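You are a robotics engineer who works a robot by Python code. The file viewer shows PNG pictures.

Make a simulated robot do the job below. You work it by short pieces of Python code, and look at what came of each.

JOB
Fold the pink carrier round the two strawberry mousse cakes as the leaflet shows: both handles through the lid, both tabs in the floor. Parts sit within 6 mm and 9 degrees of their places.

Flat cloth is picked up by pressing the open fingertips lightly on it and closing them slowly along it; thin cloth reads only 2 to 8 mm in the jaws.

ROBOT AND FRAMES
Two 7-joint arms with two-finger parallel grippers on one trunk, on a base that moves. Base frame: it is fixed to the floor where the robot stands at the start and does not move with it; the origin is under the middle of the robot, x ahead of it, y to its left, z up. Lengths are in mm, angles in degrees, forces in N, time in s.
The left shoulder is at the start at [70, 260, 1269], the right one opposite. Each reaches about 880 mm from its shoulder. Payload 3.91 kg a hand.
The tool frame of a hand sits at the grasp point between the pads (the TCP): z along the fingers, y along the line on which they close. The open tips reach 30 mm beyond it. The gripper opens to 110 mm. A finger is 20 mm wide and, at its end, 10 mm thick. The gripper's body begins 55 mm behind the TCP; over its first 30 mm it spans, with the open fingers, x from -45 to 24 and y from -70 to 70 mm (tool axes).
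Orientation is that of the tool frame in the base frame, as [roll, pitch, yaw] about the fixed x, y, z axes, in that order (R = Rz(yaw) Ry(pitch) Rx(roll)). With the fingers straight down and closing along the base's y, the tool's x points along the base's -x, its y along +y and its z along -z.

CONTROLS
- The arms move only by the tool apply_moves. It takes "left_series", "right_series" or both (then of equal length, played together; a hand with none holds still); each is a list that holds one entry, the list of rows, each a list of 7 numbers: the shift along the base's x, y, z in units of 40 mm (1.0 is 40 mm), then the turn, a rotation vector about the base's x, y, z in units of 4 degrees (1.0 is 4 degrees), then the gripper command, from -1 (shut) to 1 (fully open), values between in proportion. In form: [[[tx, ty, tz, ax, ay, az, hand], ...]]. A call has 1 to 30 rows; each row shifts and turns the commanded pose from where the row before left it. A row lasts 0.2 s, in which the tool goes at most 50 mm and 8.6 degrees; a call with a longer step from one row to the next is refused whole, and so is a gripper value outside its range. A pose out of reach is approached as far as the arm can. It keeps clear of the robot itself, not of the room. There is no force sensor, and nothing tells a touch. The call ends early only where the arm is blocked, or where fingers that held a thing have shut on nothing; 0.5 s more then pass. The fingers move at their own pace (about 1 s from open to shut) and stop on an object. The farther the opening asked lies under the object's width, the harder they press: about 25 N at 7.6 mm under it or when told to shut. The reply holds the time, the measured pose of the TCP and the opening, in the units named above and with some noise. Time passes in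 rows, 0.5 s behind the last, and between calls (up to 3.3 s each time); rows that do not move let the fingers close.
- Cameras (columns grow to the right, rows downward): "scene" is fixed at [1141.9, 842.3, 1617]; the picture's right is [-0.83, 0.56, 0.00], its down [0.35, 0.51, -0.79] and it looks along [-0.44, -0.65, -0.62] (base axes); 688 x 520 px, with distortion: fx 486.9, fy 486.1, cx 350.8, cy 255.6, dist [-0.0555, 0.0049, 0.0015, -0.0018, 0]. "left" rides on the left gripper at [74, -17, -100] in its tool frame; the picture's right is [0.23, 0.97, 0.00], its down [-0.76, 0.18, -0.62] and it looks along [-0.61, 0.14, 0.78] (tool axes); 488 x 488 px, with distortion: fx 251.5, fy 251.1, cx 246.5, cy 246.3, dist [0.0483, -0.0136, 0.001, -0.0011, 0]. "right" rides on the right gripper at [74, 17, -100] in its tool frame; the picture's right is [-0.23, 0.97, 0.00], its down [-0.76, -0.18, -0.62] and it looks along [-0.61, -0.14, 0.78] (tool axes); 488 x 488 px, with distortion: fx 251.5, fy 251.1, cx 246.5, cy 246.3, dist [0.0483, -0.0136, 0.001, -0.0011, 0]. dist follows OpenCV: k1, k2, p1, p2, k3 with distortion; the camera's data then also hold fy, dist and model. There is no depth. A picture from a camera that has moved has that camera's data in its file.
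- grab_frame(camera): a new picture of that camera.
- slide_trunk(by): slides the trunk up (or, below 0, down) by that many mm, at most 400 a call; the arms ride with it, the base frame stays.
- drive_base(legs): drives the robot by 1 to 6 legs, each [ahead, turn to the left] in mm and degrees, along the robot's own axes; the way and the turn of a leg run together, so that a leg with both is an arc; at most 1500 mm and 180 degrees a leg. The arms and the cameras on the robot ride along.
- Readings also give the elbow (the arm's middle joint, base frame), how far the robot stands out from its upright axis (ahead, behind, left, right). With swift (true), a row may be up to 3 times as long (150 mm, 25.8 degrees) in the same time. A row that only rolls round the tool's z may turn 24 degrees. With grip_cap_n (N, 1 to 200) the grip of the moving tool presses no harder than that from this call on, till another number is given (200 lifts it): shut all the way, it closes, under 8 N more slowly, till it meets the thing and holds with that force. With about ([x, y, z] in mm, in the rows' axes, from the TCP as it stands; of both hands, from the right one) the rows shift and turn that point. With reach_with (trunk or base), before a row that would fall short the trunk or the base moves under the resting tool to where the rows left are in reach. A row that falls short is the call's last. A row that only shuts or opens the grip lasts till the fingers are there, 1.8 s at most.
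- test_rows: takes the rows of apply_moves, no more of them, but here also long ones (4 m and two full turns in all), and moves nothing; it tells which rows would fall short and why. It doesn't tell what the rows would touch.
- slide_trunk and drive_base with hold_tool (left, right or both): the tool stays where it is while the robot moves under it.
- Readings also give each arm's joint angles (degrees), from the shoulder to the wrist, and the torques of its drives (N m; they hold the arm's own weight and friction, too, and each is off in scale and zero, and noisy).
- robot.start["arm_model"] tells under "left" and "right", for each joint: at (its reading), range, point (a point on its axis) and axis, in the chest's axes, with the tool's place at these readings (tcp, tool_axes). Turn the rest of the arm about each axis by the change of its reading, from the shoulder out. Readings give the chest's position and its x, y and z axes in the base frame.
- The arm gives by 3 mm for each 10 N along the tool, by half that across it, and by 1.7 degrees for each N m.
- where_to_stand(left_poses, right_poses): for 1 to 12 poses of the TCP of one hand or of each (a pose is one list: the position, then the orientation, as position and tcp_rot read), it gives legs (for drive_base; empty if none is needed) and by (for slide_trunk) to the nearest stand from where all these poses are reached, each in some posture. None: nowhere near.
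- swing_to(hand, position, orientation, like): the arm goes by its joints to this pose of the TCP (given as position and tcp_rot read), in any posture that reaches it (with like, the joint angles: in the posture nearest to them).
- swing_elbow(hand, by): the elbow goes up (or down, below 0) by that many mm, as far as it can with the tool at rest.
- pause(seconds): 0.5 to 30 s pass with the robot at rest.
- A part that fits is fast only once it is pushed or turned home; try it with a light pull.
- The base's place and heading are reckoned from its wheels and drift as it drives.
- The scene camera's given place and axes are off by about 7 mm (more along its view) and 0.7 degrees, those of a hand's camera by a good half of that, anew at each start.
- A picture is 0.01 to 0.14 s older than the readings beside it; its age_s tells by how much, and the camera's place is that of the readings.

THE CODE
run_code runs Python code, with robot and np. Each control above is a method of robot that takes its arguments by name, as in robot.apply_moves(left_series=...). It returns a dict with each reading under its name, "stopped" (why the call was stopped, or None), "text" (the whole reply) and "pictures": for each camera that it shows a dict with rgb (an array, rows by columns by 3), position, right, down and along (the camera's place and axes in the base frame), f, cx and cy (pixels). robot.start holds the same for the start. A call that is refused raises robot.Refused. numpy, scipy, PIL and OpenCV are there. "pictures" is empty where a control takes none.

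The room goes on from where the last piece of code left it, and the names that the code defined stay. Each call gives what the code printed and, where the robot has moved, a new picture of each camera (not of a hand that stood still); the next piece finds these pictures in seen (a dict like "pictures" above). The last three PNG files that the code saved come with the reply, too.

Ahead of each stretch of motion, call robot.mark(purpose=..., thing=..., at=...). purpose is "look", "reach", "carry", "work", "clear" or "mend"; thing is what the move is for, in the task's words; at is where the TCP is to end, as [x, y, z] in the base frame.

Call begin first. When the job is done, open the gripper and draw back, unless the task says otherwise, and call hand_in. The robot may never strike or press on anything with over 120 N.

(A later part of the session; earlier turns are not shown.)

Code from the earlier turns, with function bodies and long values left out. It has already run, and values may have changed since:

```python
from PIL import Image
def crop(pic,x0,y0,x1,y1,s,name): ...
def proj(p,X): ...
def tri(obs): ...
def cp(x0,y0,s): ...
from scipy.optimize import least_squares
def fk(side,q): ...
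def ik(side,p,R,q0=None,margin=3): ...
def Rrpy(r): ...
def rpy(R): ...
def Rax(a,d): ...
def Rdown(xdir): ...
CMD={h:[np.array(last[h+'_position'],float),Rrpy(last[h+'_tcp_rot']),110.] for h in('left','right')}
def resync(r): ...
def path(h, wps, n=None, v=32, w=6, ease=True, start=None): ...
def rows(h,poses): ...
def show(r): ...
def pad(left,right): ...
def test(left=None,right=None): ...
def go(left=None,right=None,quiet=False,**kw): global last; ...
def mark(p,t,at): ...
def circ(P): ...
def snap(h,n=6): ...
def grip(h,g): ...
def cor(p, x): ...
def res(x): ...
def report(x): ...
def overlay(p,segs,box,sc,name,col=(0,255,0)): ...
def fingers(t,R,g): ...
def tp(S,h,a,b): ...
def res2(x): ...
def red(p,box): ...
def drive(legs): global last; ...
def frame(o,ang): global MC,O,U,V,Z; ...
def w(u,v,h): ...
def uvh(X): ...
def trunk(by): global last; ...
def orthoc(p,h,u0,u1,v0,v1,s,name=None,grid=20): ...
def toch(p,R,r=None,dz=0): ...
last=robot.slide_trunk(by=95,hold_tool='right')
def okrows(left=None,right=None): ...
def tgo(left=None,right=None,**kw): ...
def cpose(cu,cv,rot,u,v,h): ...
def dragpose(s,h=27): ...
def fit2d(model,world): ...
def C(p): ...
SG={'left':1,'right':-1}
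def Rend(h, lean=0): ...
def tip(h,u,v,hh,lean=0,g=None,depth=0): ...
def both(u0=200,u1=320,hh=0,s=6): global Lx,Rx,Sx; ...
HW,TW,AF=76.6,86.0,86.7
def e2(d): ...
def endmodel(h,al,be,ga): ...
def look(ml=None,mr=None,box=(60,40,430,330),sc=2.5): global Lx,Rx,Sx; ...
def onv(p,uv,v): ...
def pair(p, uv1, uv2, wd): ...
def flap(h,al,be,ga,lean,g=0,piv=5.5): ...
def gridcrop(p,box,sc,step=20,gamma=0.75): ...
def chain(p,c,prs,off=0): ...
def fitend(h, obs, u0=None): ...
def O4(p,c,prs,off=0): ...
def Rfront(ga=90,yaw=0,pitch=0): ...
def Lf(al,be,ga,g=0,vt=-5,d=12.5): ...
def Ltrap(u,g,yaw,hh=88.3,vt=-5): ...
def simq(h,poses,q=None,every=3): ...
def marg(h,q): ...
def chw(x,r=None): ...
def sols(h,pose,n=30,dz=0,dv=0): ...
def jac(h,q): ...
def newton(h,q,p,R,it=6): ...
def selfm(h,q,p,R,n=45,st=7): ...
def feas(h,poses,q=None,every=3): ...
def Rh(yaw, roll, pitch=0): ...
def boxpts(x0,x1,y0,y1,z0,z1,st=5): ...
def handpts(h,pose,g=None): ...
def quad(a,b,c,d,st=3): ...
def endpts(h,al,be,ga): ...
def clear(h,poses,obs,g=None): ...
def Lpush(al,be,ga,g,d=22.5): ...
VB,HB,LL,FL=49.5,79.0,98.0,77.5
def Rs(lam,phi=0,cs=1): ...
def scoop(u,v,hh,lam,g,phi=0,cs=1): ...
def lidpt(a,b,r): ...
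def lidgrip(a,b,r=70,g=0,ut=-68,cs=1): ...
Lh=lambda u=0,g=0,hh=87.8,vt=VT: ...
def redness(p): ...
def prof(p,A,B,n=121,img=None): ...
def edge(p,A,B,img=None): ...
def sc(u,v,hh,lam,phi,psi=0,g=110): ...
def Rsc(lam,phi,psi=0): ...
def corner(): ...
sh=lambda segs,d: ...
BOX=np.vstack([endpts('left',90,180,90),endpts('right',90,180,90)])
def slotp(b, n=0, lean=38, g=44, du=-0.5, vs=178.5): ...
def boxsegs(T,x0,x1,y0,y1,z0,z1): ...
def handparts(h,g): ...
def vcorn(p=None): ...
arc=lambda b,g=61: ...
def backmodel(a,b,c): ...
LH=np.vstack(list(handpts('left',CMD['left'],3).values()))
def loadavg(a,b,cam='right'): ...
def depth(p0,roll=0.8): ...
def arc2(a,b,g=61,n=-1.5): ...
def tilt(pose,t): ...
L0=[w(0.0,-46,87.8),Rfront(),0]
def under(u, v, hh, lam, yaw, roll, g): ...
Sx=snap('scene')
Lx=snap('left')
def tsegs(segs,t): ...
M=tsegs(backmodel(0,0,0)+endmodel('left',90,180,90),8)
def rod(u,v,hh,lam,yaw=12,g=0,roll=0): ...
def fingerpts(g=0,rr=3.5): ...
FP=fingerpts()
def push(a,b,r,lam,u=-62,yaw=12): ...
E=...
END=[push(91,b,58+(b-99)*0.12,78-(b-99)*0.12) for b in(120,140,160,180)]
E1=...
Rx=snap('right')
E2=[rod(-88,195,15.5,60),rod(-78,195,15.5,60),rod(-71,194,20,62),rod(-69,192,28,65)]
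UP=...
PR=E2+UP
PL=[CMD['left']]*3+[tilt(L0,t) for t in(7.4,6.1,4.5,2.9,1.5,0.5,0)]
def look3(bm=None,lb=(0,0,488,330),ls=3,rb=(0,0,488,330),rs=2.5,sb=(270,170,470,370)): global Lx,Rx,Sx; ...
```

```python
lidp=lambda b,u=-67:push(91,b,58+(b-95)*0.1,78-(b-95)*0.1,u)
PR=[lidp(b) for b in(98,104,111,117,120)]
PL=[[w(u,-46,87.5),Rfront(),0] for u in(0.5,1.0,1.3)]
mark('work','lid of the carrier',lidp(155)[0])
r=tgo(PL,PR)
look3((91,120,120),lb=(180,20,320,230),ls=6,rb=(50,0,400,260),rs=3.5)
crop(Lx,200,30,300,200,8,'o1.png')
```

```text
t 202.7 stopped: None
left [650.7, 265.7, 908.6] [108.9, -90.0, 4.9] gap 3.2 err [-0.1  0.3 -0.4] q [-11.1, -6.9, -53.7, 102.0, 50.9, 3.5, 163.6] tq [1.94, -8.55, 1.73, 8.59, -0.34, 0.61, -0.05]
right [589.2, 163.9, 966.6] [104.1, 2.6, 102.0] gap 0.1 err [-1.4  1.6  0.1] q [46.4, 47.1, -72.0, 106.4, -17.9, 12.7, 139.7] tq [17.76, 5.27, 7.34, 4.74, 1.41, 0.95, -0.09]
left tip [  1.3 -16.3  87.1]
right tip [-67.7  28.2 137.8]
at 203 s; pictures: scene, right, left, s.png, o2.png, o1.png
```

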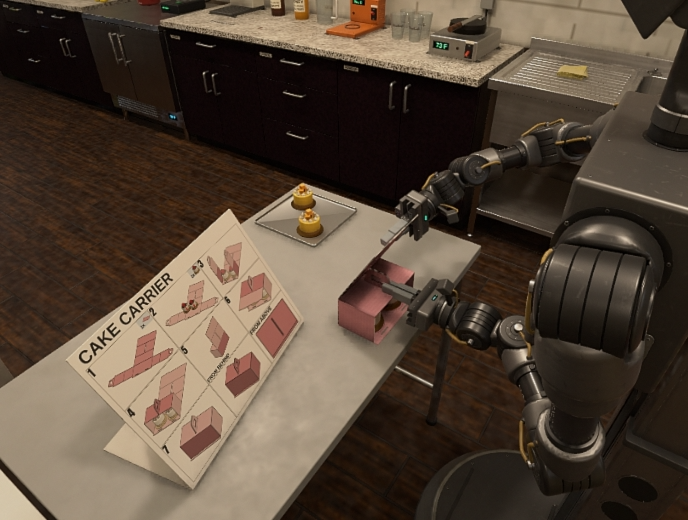

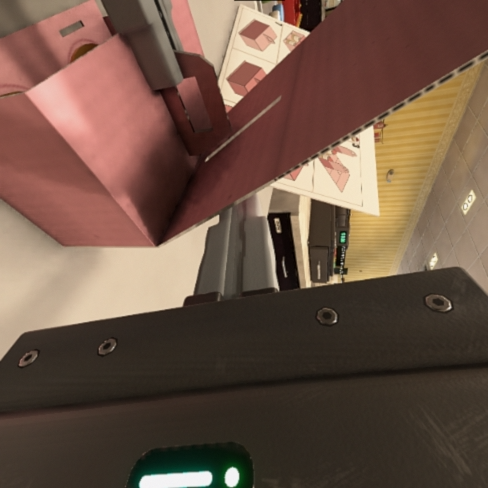

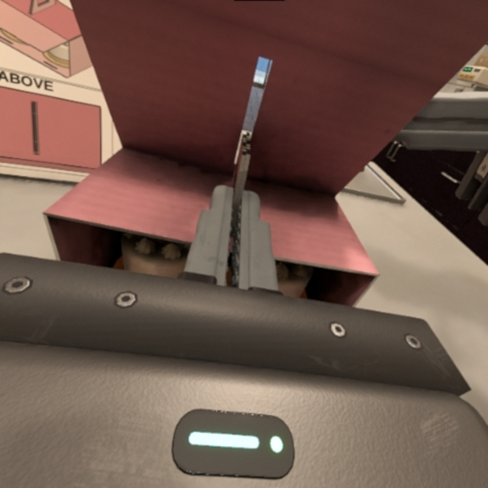

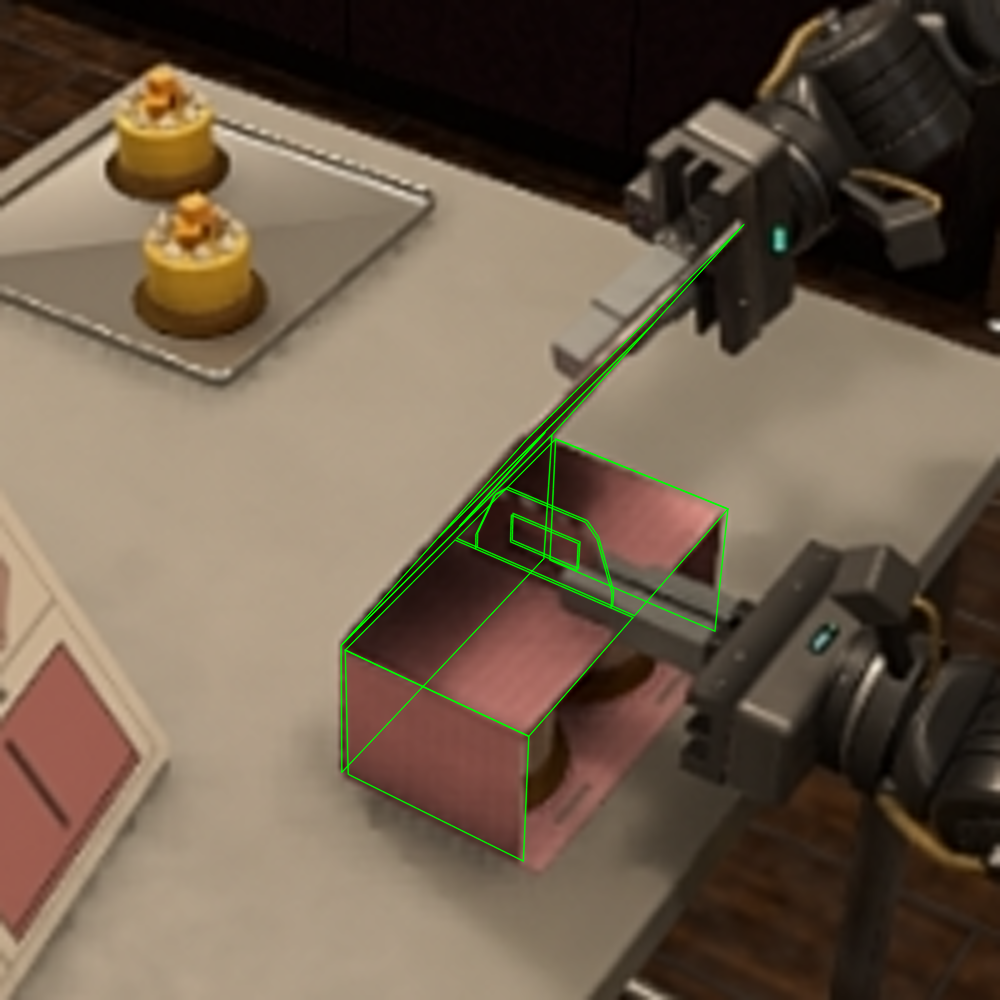

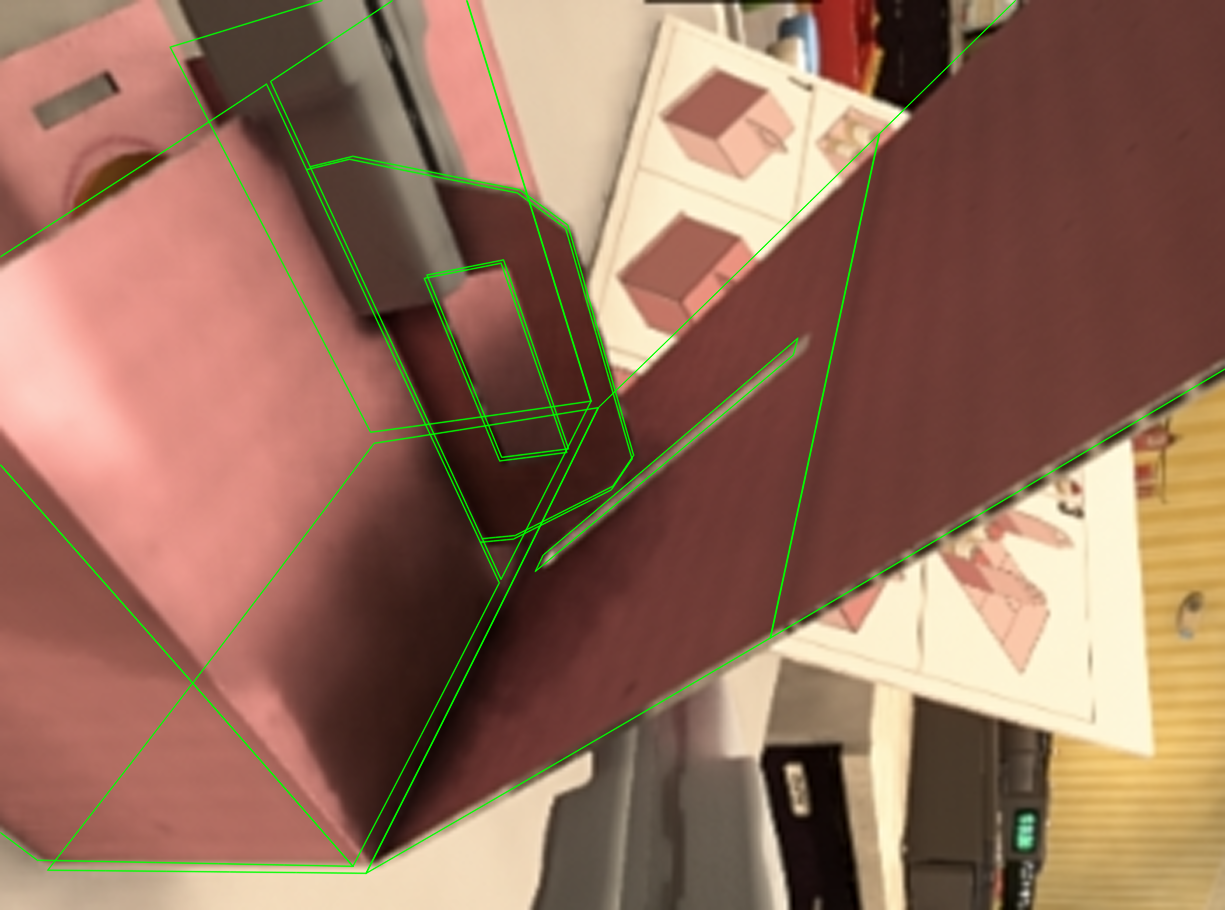

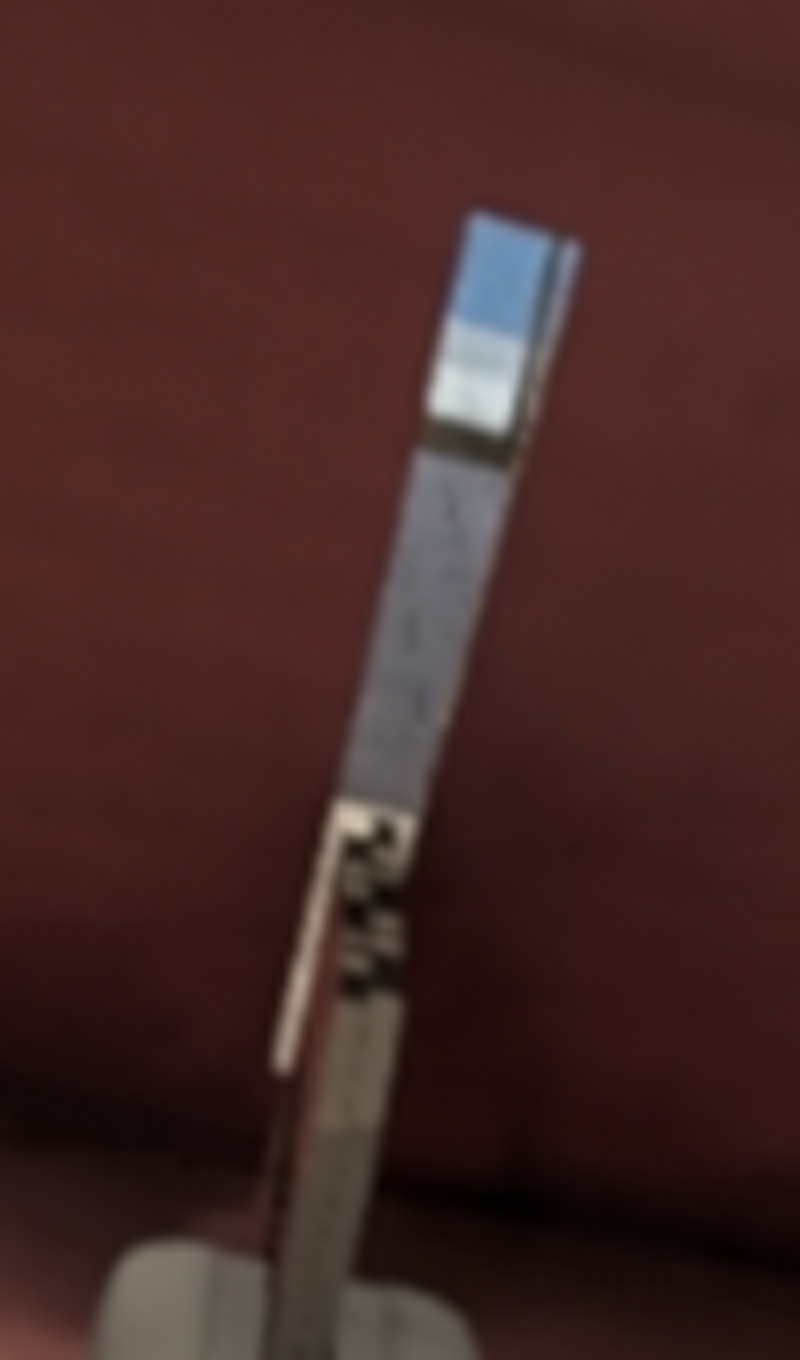

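```python
PR=[lidp(b) for b in(123,127,131.5,136.5,142,147.5,152.5,156.5,159)]
r=tgo(None,PR)
look3((91,159,159),lb=(0,0,488,330),ls=2.5,rb=(50,0,400,300),rs=3.3)
```

```text
t 204.9 stopped: None
left [650.8, 265.6, 908.6] [131.4, -90.0, -17.8] gap 3.3 err [ 0.   0.2 -0.4] q [-11.1, -6.9, -53.6, 101.7, 50.9, 3.6, 163.8] tq [2.09, -7.78, 1.39, 8.55, -0.55, 0.61, 0.06]
right [574.5, 197.6, 944.4] [107.8, 3.7, 102.1] gap 0.1 err [-1.4  0.6  0.6] q [43.9, 49.0, -74.9, 111.8, -16.6, 6.6, 136.6] tq [15.72, 6.48, 6.67, 4.68, 1.28, 0.64, -0.06]
left tip [  1.3 -16.2  87.1]
right tip [-68.   -8.5 113.7]
at 205 s; pictures: scene, right, left, s.png, o1.png, o2.png
```

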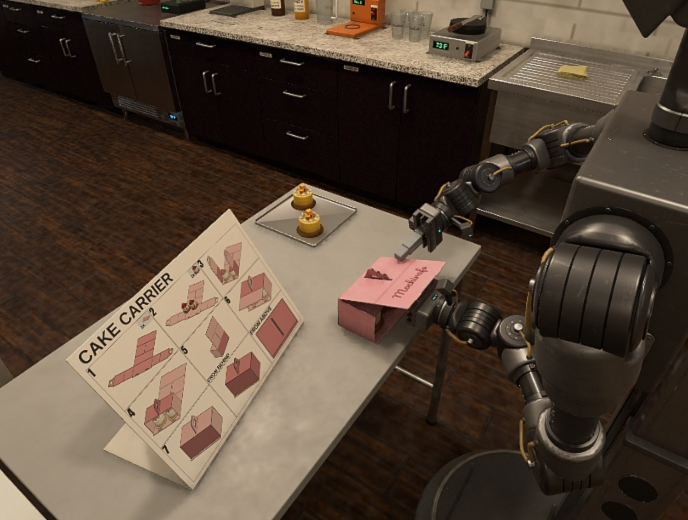

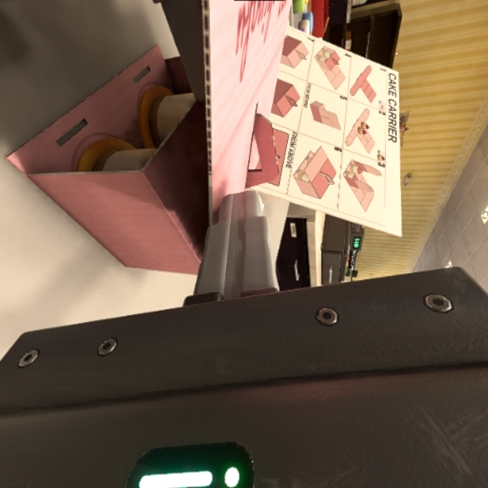

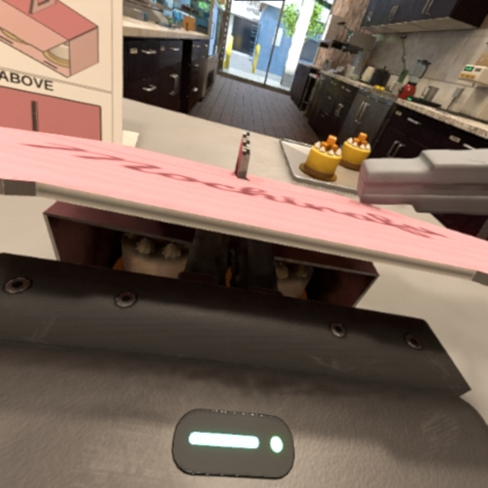

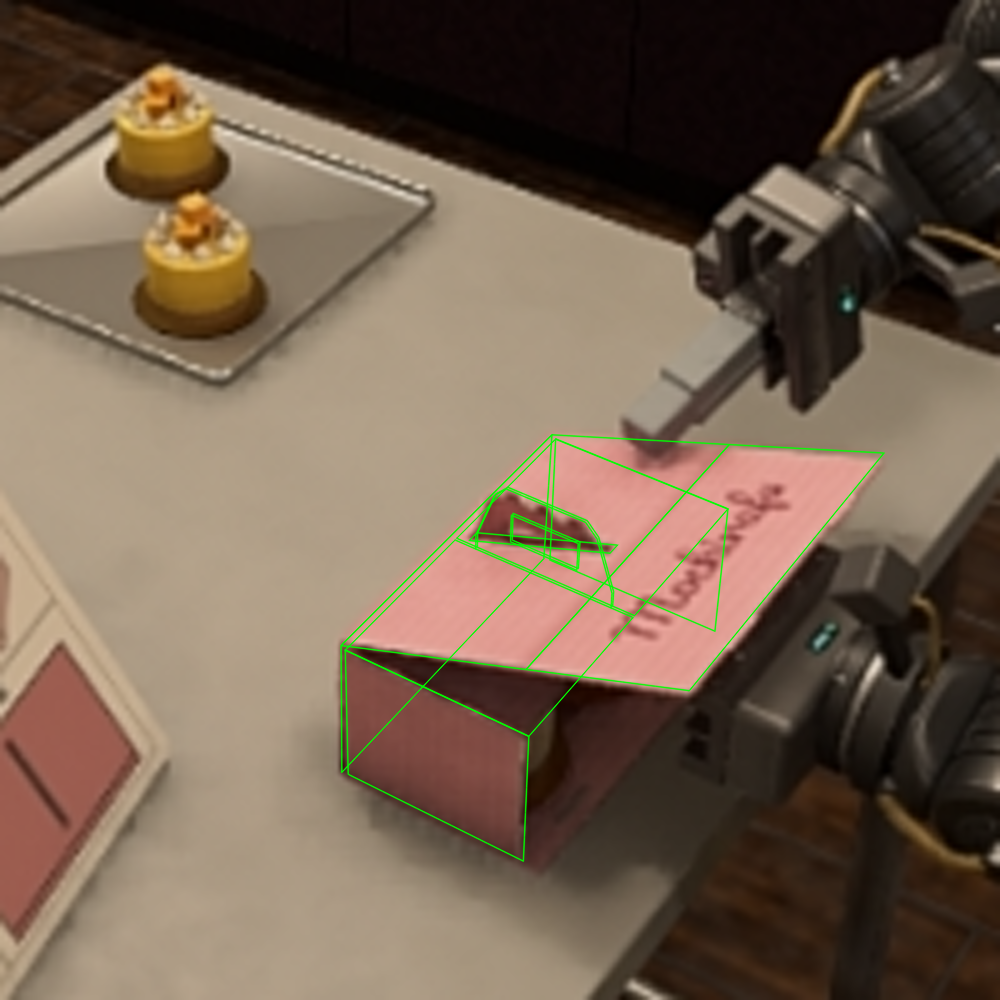

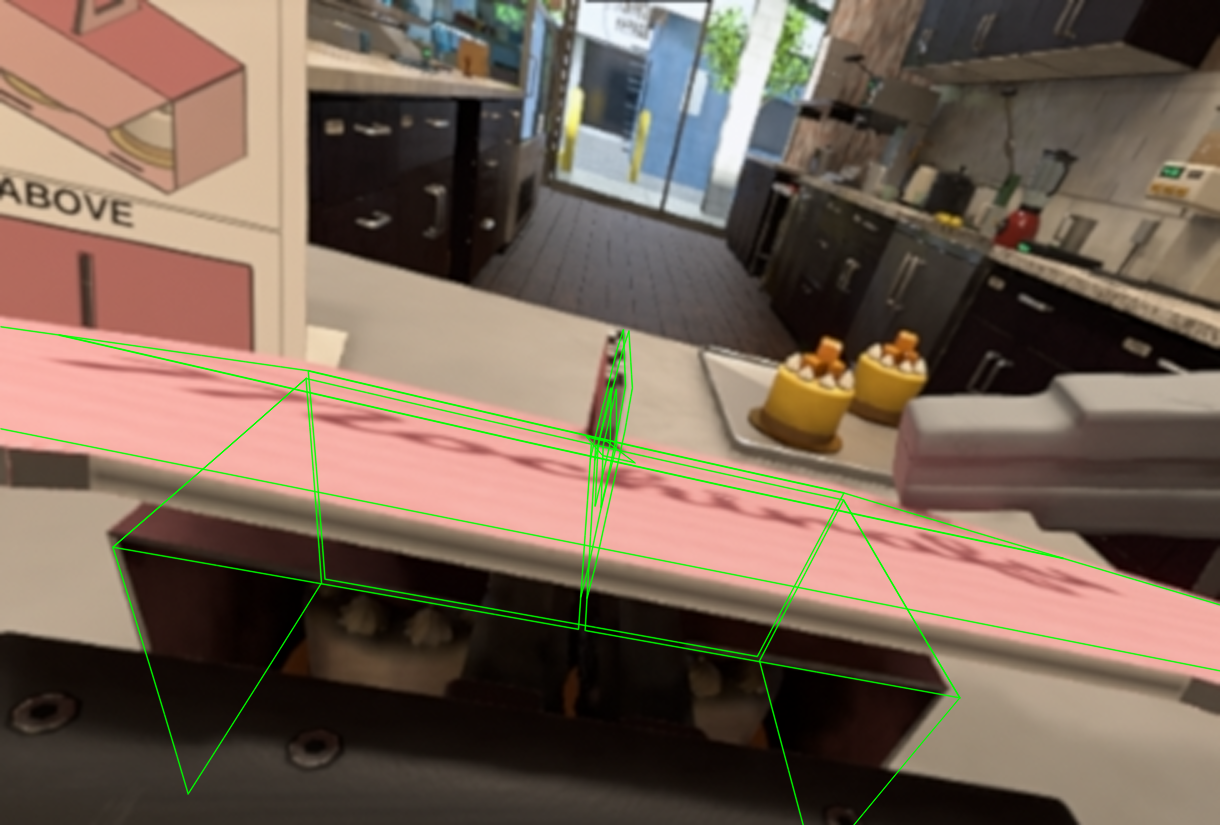

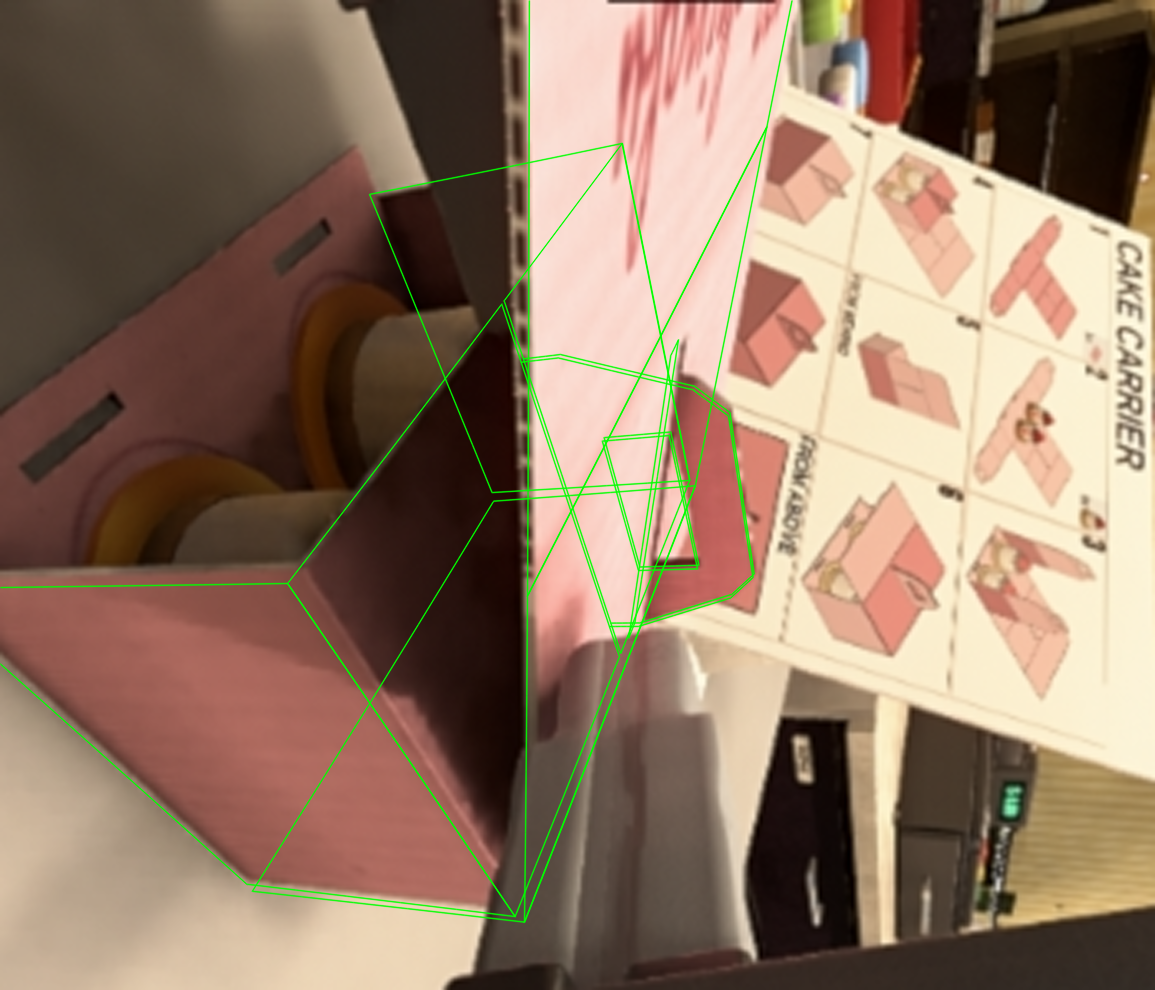

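```python
Lt=lambda u,v,hh,g=0,pitch=0:[w(u,v,hh)-30*Rfront(90,0,pitch)[:,2],Rfront(90,0,pitch),g]
PL=[Lt(1.3,-16,88.2,14),Lt(1.3,-16.2,89,14),Lt(1.3,-16.5,89.3,14)]
PL+=path('left',[Lt(1.3,-26,91.5,14),Lt(1.3,-70,94,14),Lt(1.3,-140,97,14)],n=7,start=PL[-1])
PR=[CMD['right']]*7+[push(91,b,64.5,71.6-(b-159)*0.2,-67) for b in(161,164.5,168.5,172.5,176,178,179)]
mark('work','lid of the carrier',PR[-1][0])
r=tgo(PL,PR)
look3((91,179,179),lb=(0,50,488,330),ls=3,rb=(0,0,350,300),rs=3.3)
```

```text
t 208.4 stopped: None
left [600.7, 379.4, 918.0] [130.4, -89.8, -16.6] gap 14.3 err [ 0.1  0.6 -0.5] q [-25.5, -2.8, -63.7, 110.5, 55.7, 14.6, 158.2] tq [-3.59, -7.41, -0.59, 7.94, -0.98, 0.68, 0.1]
right [572.4, 206.0, 924.2] [111.5, 4.3, 102.5] gap 0.1 err [-0.7  0.8  1.5] q [43.8, 48.6, -76.0, 112.1, -18.5, 3.1, 135.4] tq [14.6, 6.9, 5.28, 3.68, 0.52, 0.29, -0.12]
left tip [   1.6 -140.5   96.4]
right tip [-67.2 -17.1  91.7]
at 208 s; pictures: scene, right, left, s.png, o1.png, o2.png
```

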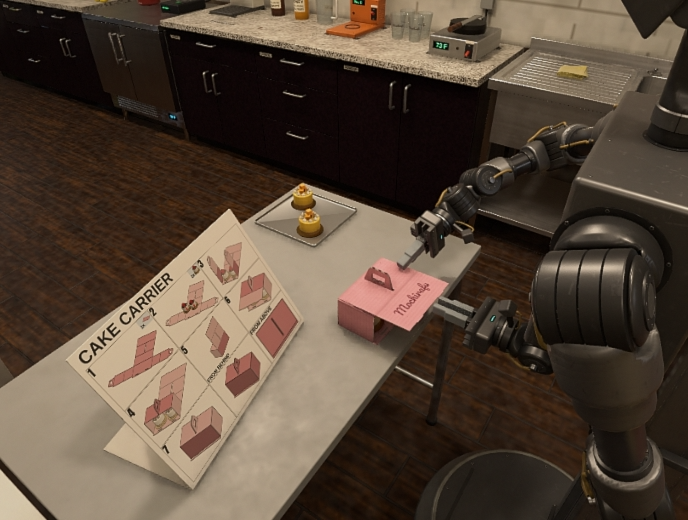

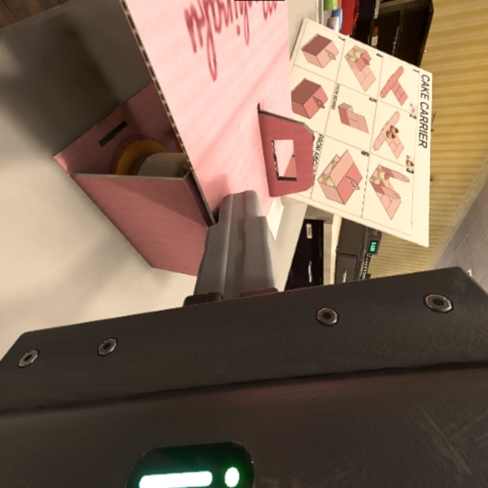

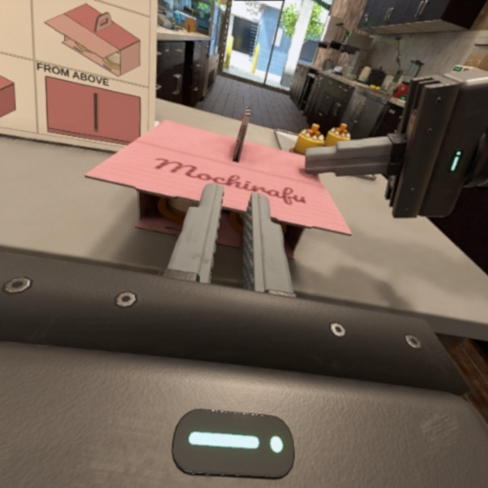

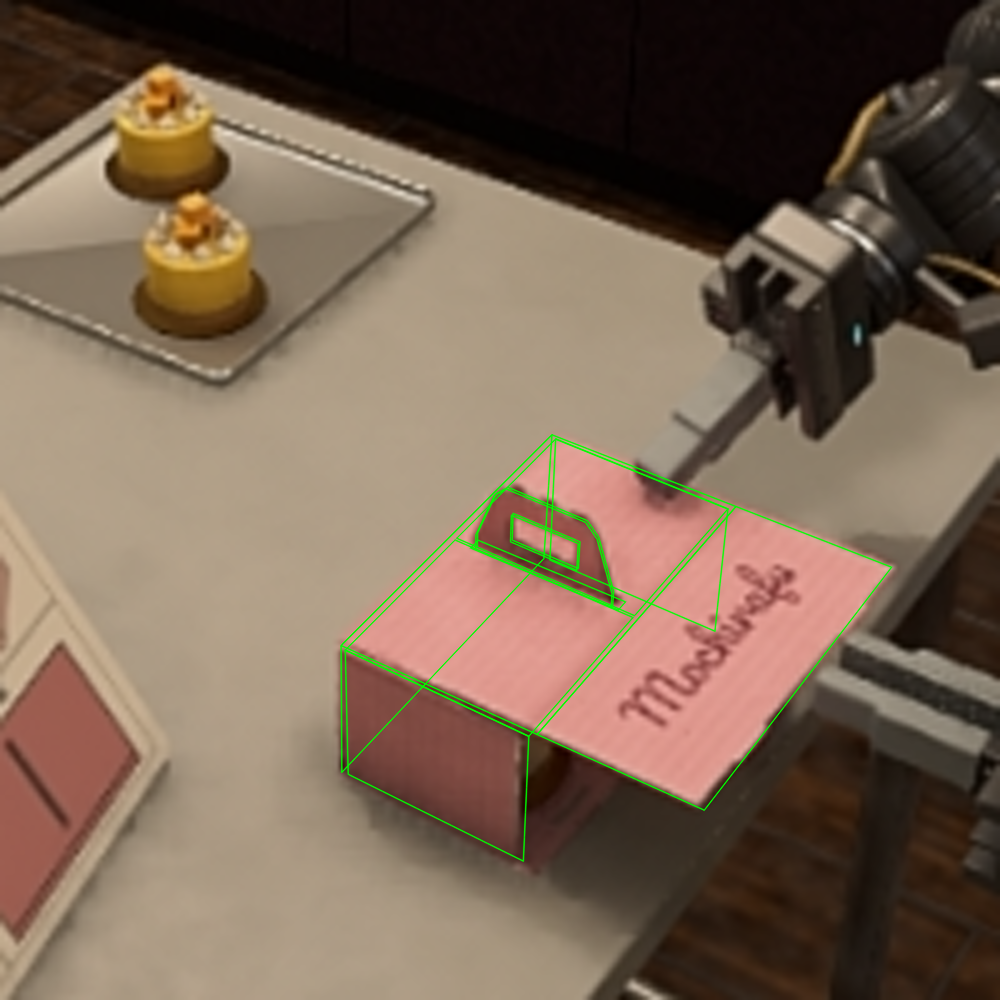

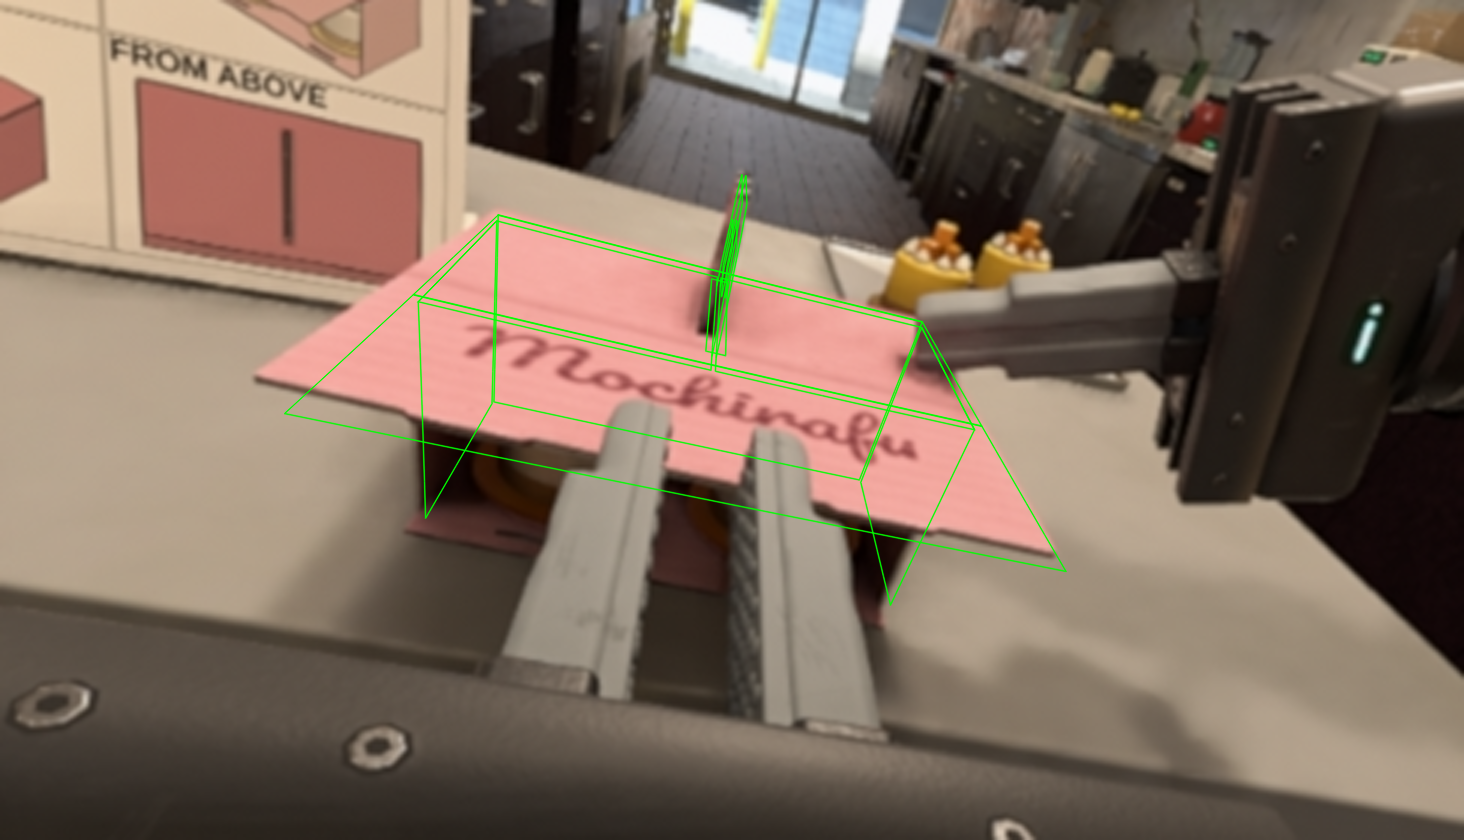

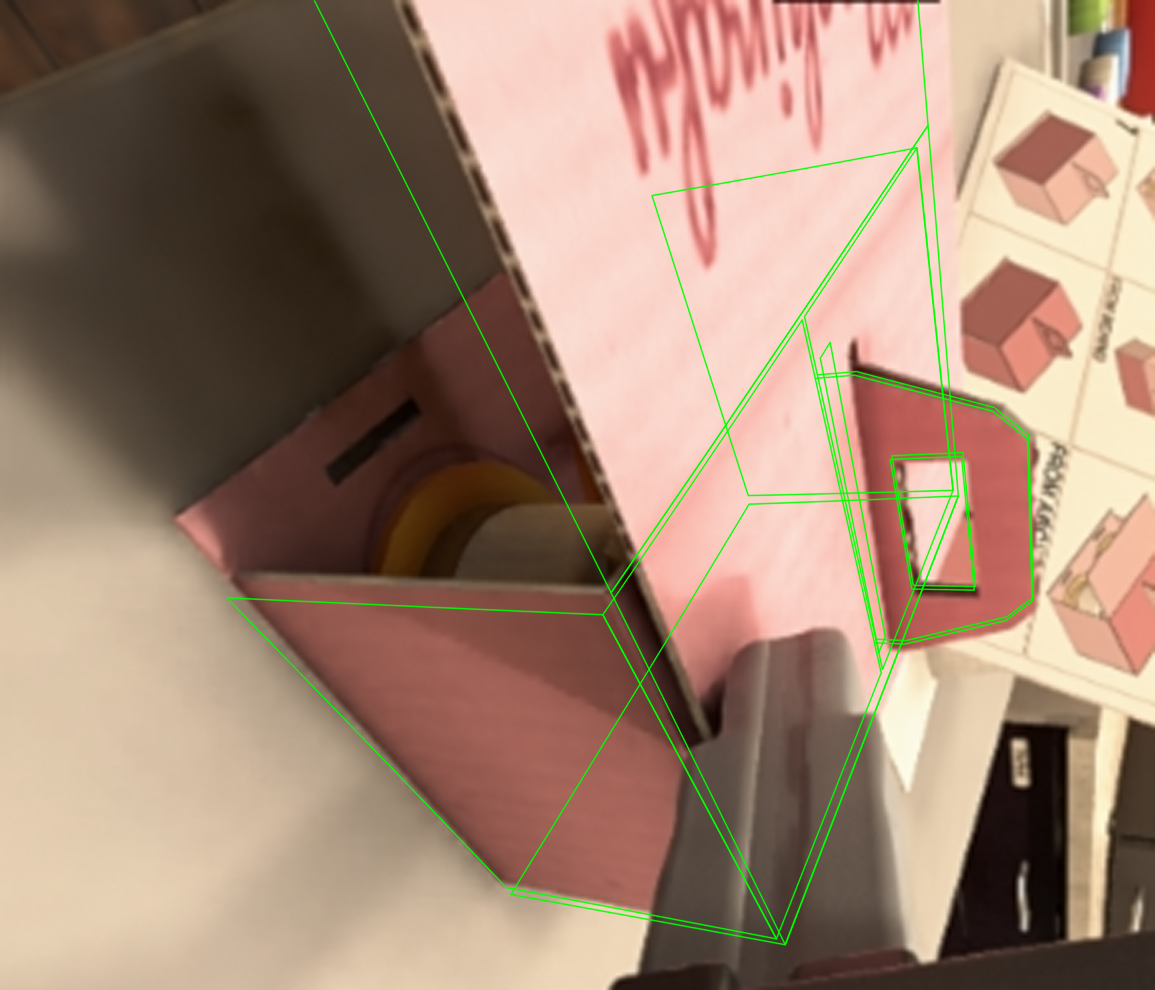

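```python
Image.fromarray(gridcrop(Rx,(30,80,330,290),5)).save('o2.png')
Image.fromarray(gridcrop(Lx,(70,90,370,280),5.5)).save('o1.png')
Image.fromarray(gridcrop(Sx,(325,250,460,350),11)).save('s.png')
```

```text
at 208 s; pictures: o2.png, o1.png, s.png
```

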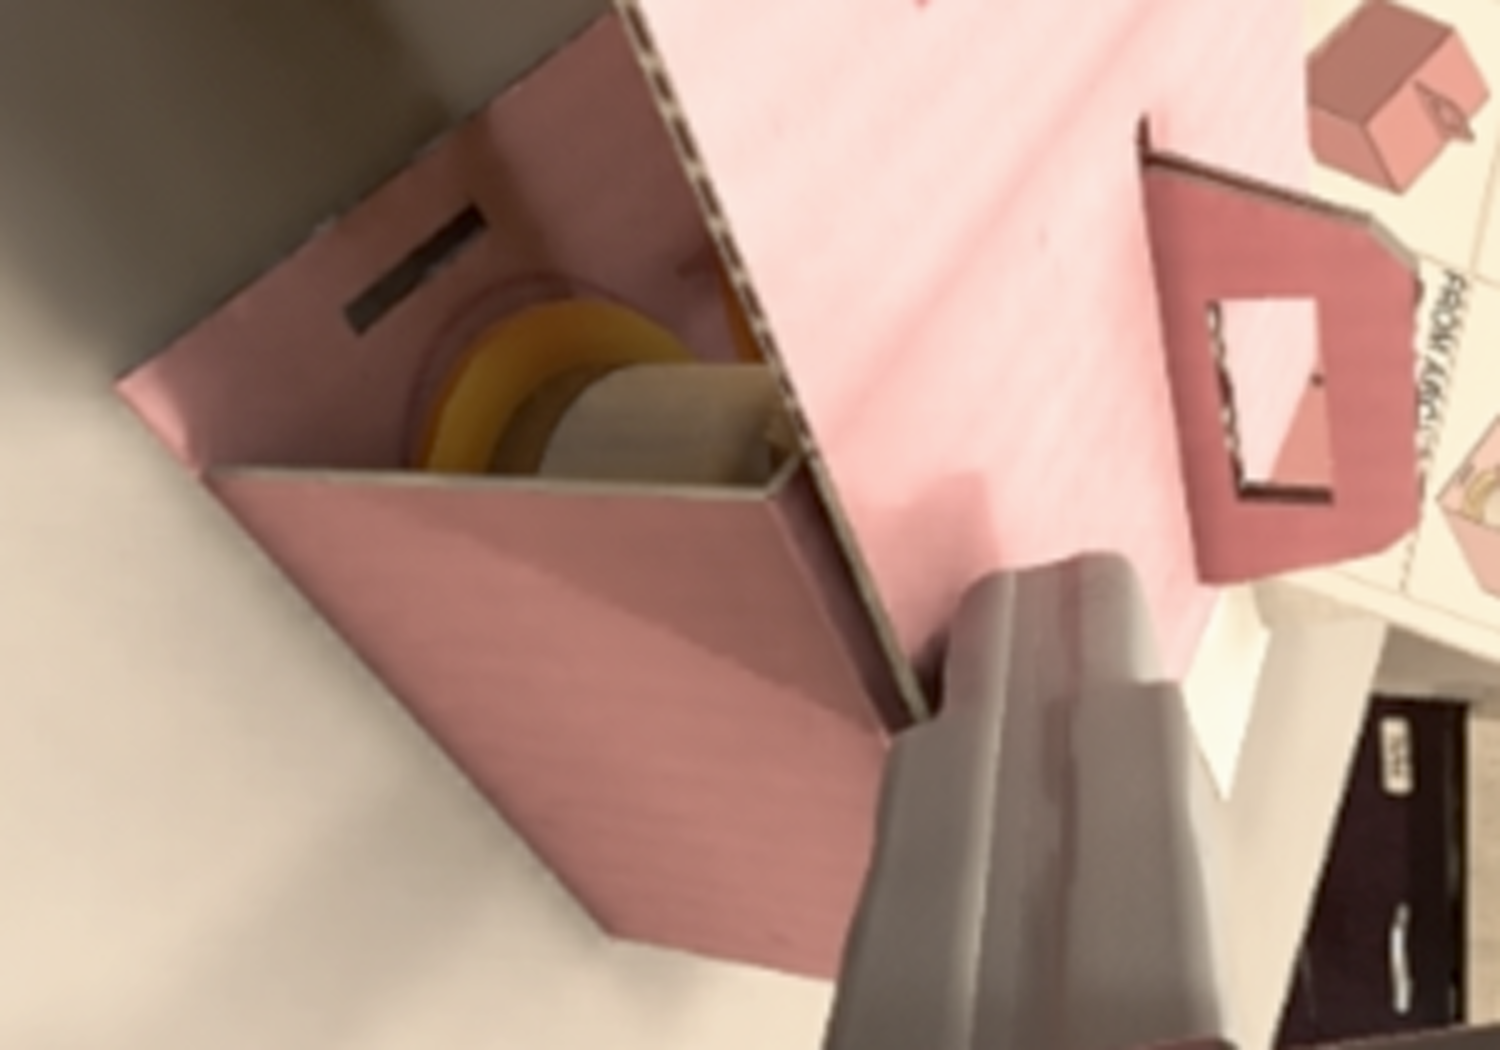

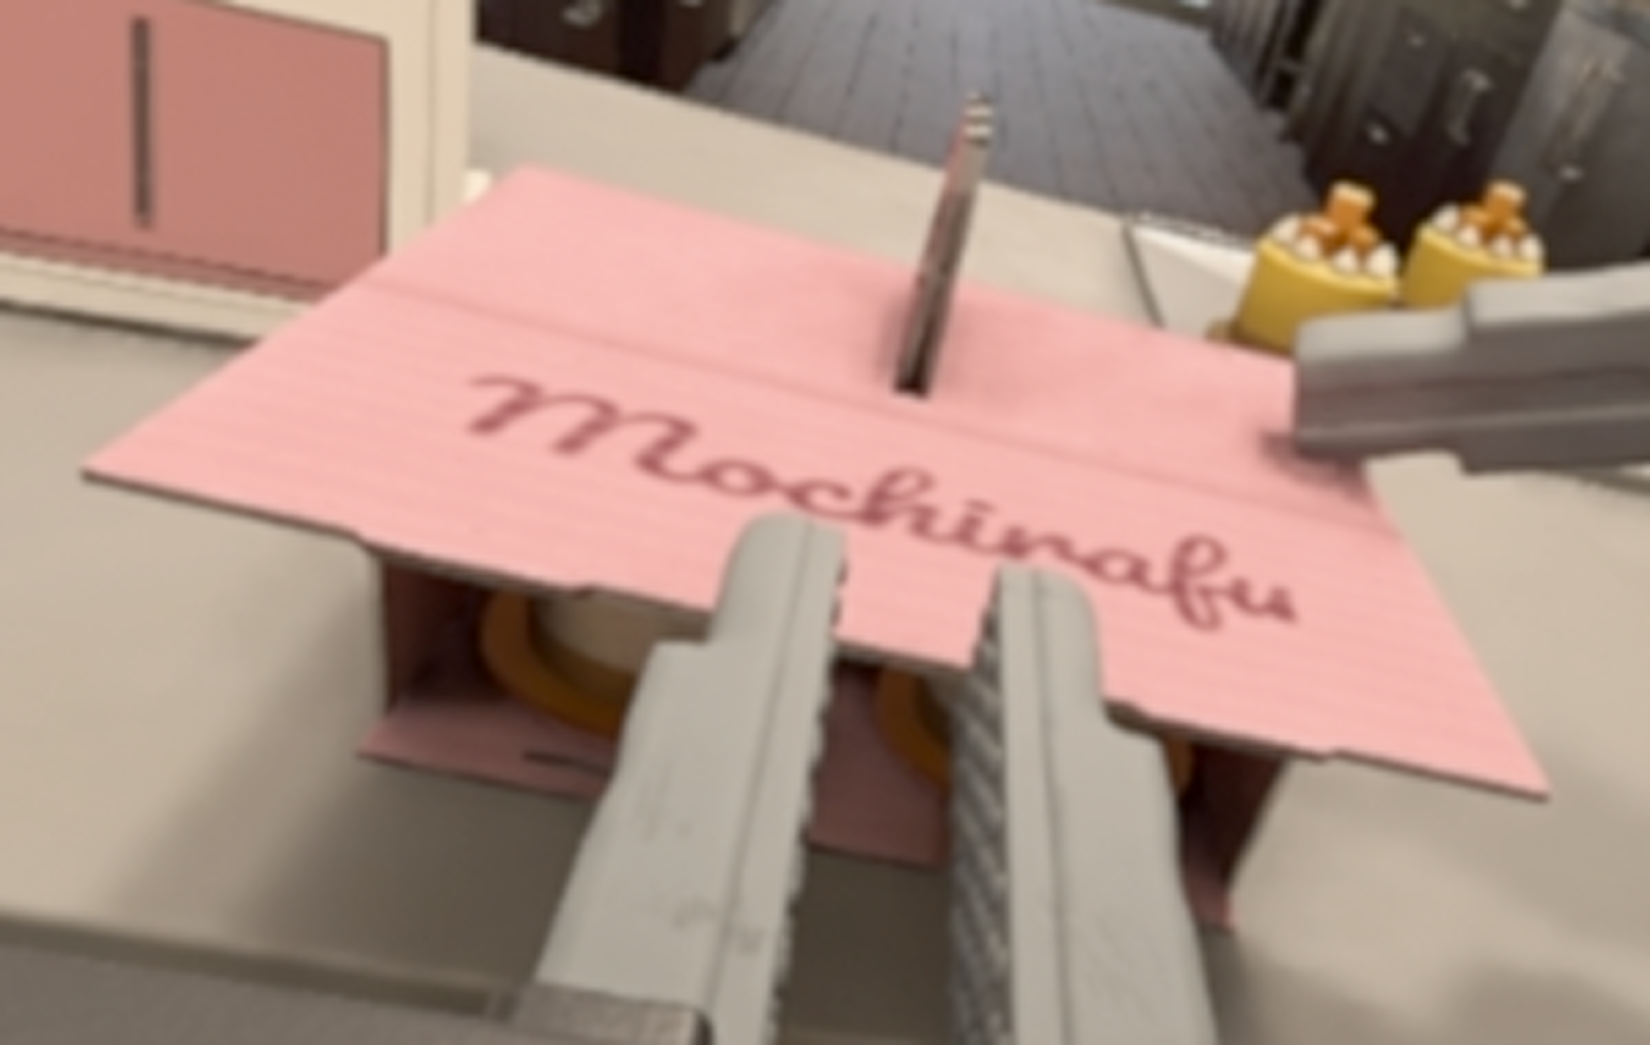

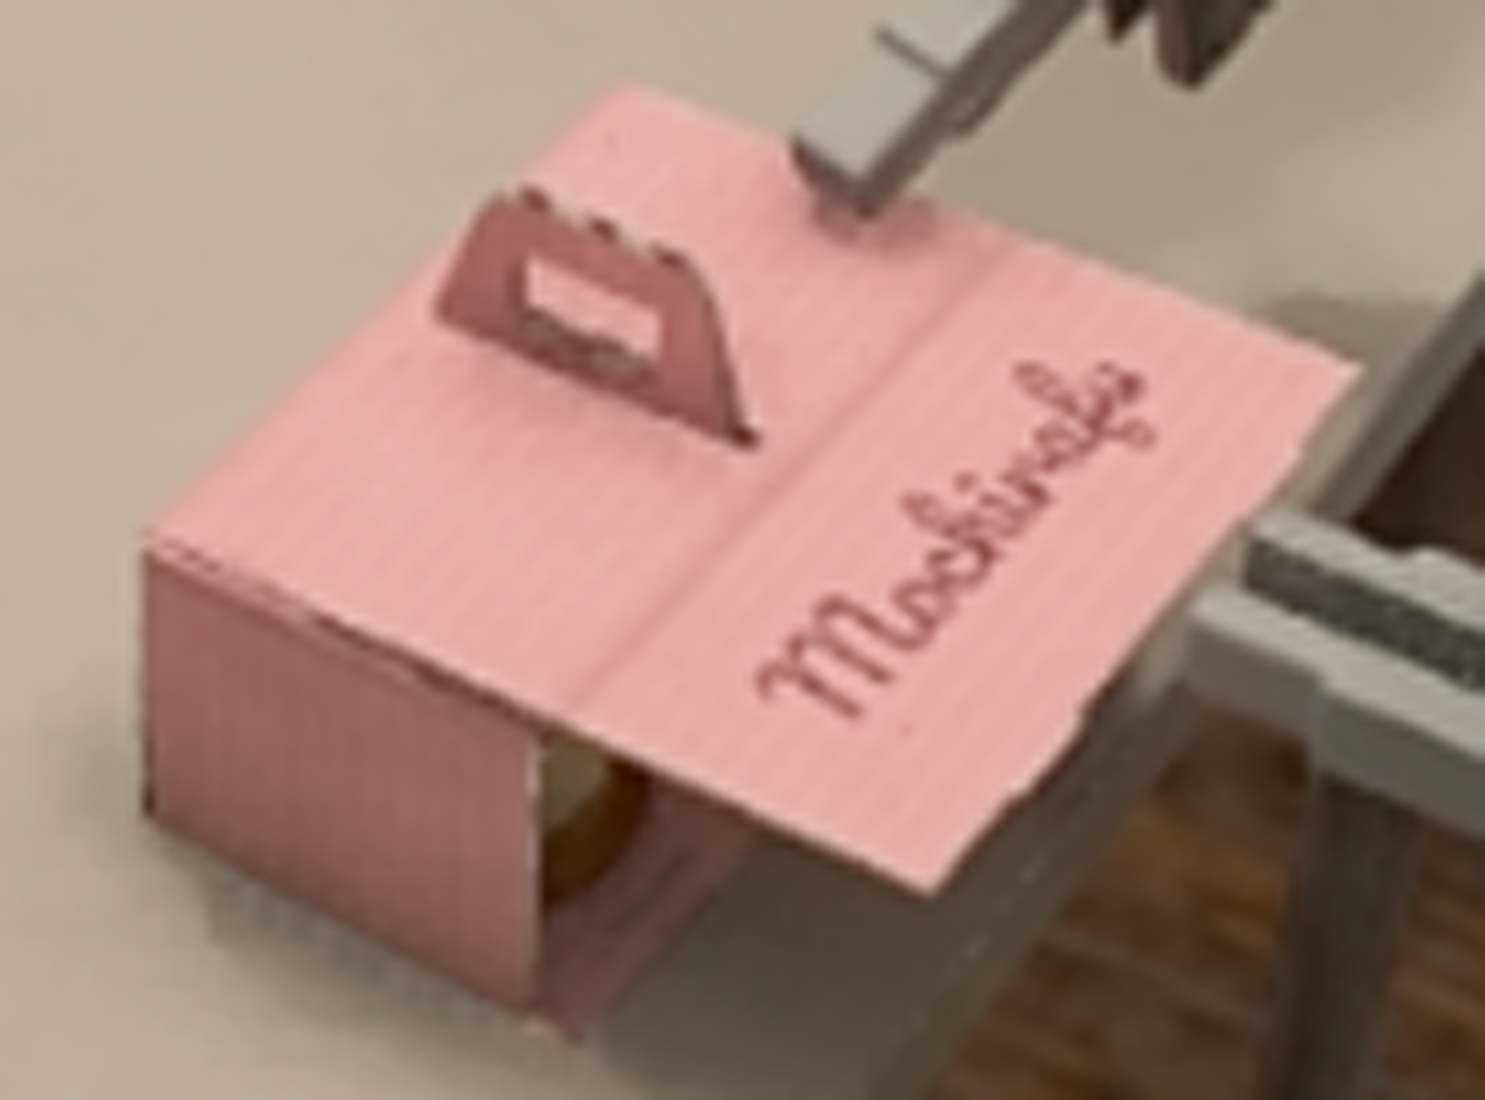

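```python
def bpt(kind,x,*a):
    # x: du,dv,yaw,a,b,c,tilt
    if kind=='f': P=np.array(a,float)
    else:
        u,r=a[:2];n=a[2] if len(a)>2 else 0
        K=lidpt(x[3],x[4],r)+n*e2(x[4]-90) if kind=='l' else lidpt(x[3],x[4],LL)+r*e2(x[5])+n*e2(x[5]-90);P=np.r_[u,K]
    t=np.radians(x[2]);return w(x[0]+P[0]*np.cos(t)+P[1]*np.sin(t),x[1]-P[0]*np.sin(t)+P[1]*np.cos(t),P[2])
def fitbox(obs,x0=(0,0,0,91,178,178)):
    cams=[]
    for o in obs:
        if not any(o[0] is c for c in cams):cams.append(o[0])
    def f(x):
        r=[]
        for p,uv,k,*a in obs:
            i=[p is c for c in cams].index(True);r.append(proj(C(p),bpt(k,x,*a)+MC@x[6+3*i:9+3*i])[0]-uv)
        return np.r_[np.concatenate(r),0.4*x[6:],0.02*(x[3:6]-np.array(x0[3:6]))]
    s=least_squares(f,np.r_[x0,np.zeros(3*len(cams))]);x=s.x
    print('du %.1f dv %.1f yaw %.2f a %.1f b %.1f c %.1f'%tuple(x[:6]),'cam offs',x[6:].round(1),'rms %.2f'%np.sqrt(np.mean(s.fun**2)),'front crease',lidpt(x[3],x[4],LL).round(1),'edge',(lidpt(x[3],x[4],LL)+FL*e2(x[5])).round(1));print(s.fun[:2*len(obs)].round(1).tolist());return x
cr,cl,cs_=cp(30,80,5),cp(70,90,5.5),cp(325,250,11)
obs=[(Rx,cr(115,384),'f',-86.7,-57,0),(Rx,cr(207,471),'f',-86.7,-46,0),(Rx,cr(768,495),'f',-86.7,-46,75.8),(Rx,cr(612,937),'f',-86.7,50,-1),(Rx,cr(352,322),'f',-59,-48.2,0),(Rx,cr(482,214),'f',-31.5,-48.2,0),(Rx,cr(1143,117),'l',0,88,0.75),(Rx,cr(810,452),'l',-86.7,98,0.75),
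(Lx,cl(83,470),'w',86.7,77.5,0),(Lx,cl(1550,798),'w',-86.7,77.5,0),(Lx,cl(528,162),'l',86.7,0,0.75),(Lx,cl(360,751),'f',86.7,-57,0),(Lx,cl(1233,928),'f',-86.7,-57,0),(Lx,cl(910,394),'l',0,88,0.75),(Lx,cl(362,280),'l',86.7,98,0.75),(Lx,cl(1400,532),'l',-86.7,98,0.75),
(Sx,cs_(930,897),'w',86.7,77.5,0),(Sx,cs_(1365,368),'w',-86.7,77.5,0),(Sx,cs_(143,535),'l',86.7,0,0.75),(Sx,cs_(622,75),'l',-86.7,0,0.75),(Sx,cs_(575,1045),'f',86.7,-57,0),(Sx,cs_(143,815),'f',86.7,50,-1)]
xb=fitbox(obs)
```

```text
du 1.9 dv 0.5 yaw -1.65 a 91.4 b 177.1 c 177.9 cam offs [ 0.2  0.2 -0.1  0.5  1.   0.1 -0.7 -1.2  0.1] rms 0.75 front crease [-50.3  83.1] edge [-127.8   86. ]
[1.5, 0.1, -1.1, 0.3, -0.9, -0.9, 1.7, 1.9, -0.8, -0.1, -0.7, -0.4, -2.0, 0.1, 2.0, -0.1, 0.3, 0.1, -0.4, -0.5, -0.1, 0.4, 0.1, -0.9, 0.9, -0.9, 0.2, 0.9, -1.7, -0.1, 1.1, 1.2, -0.3, -0.0, 0.0, 0.1, -0.2, -0.1, 0.2, 0.4, 0.3, -0.2, -0.4, -0.1]
at 208 s; pictures: none, as the robot has not moved
```

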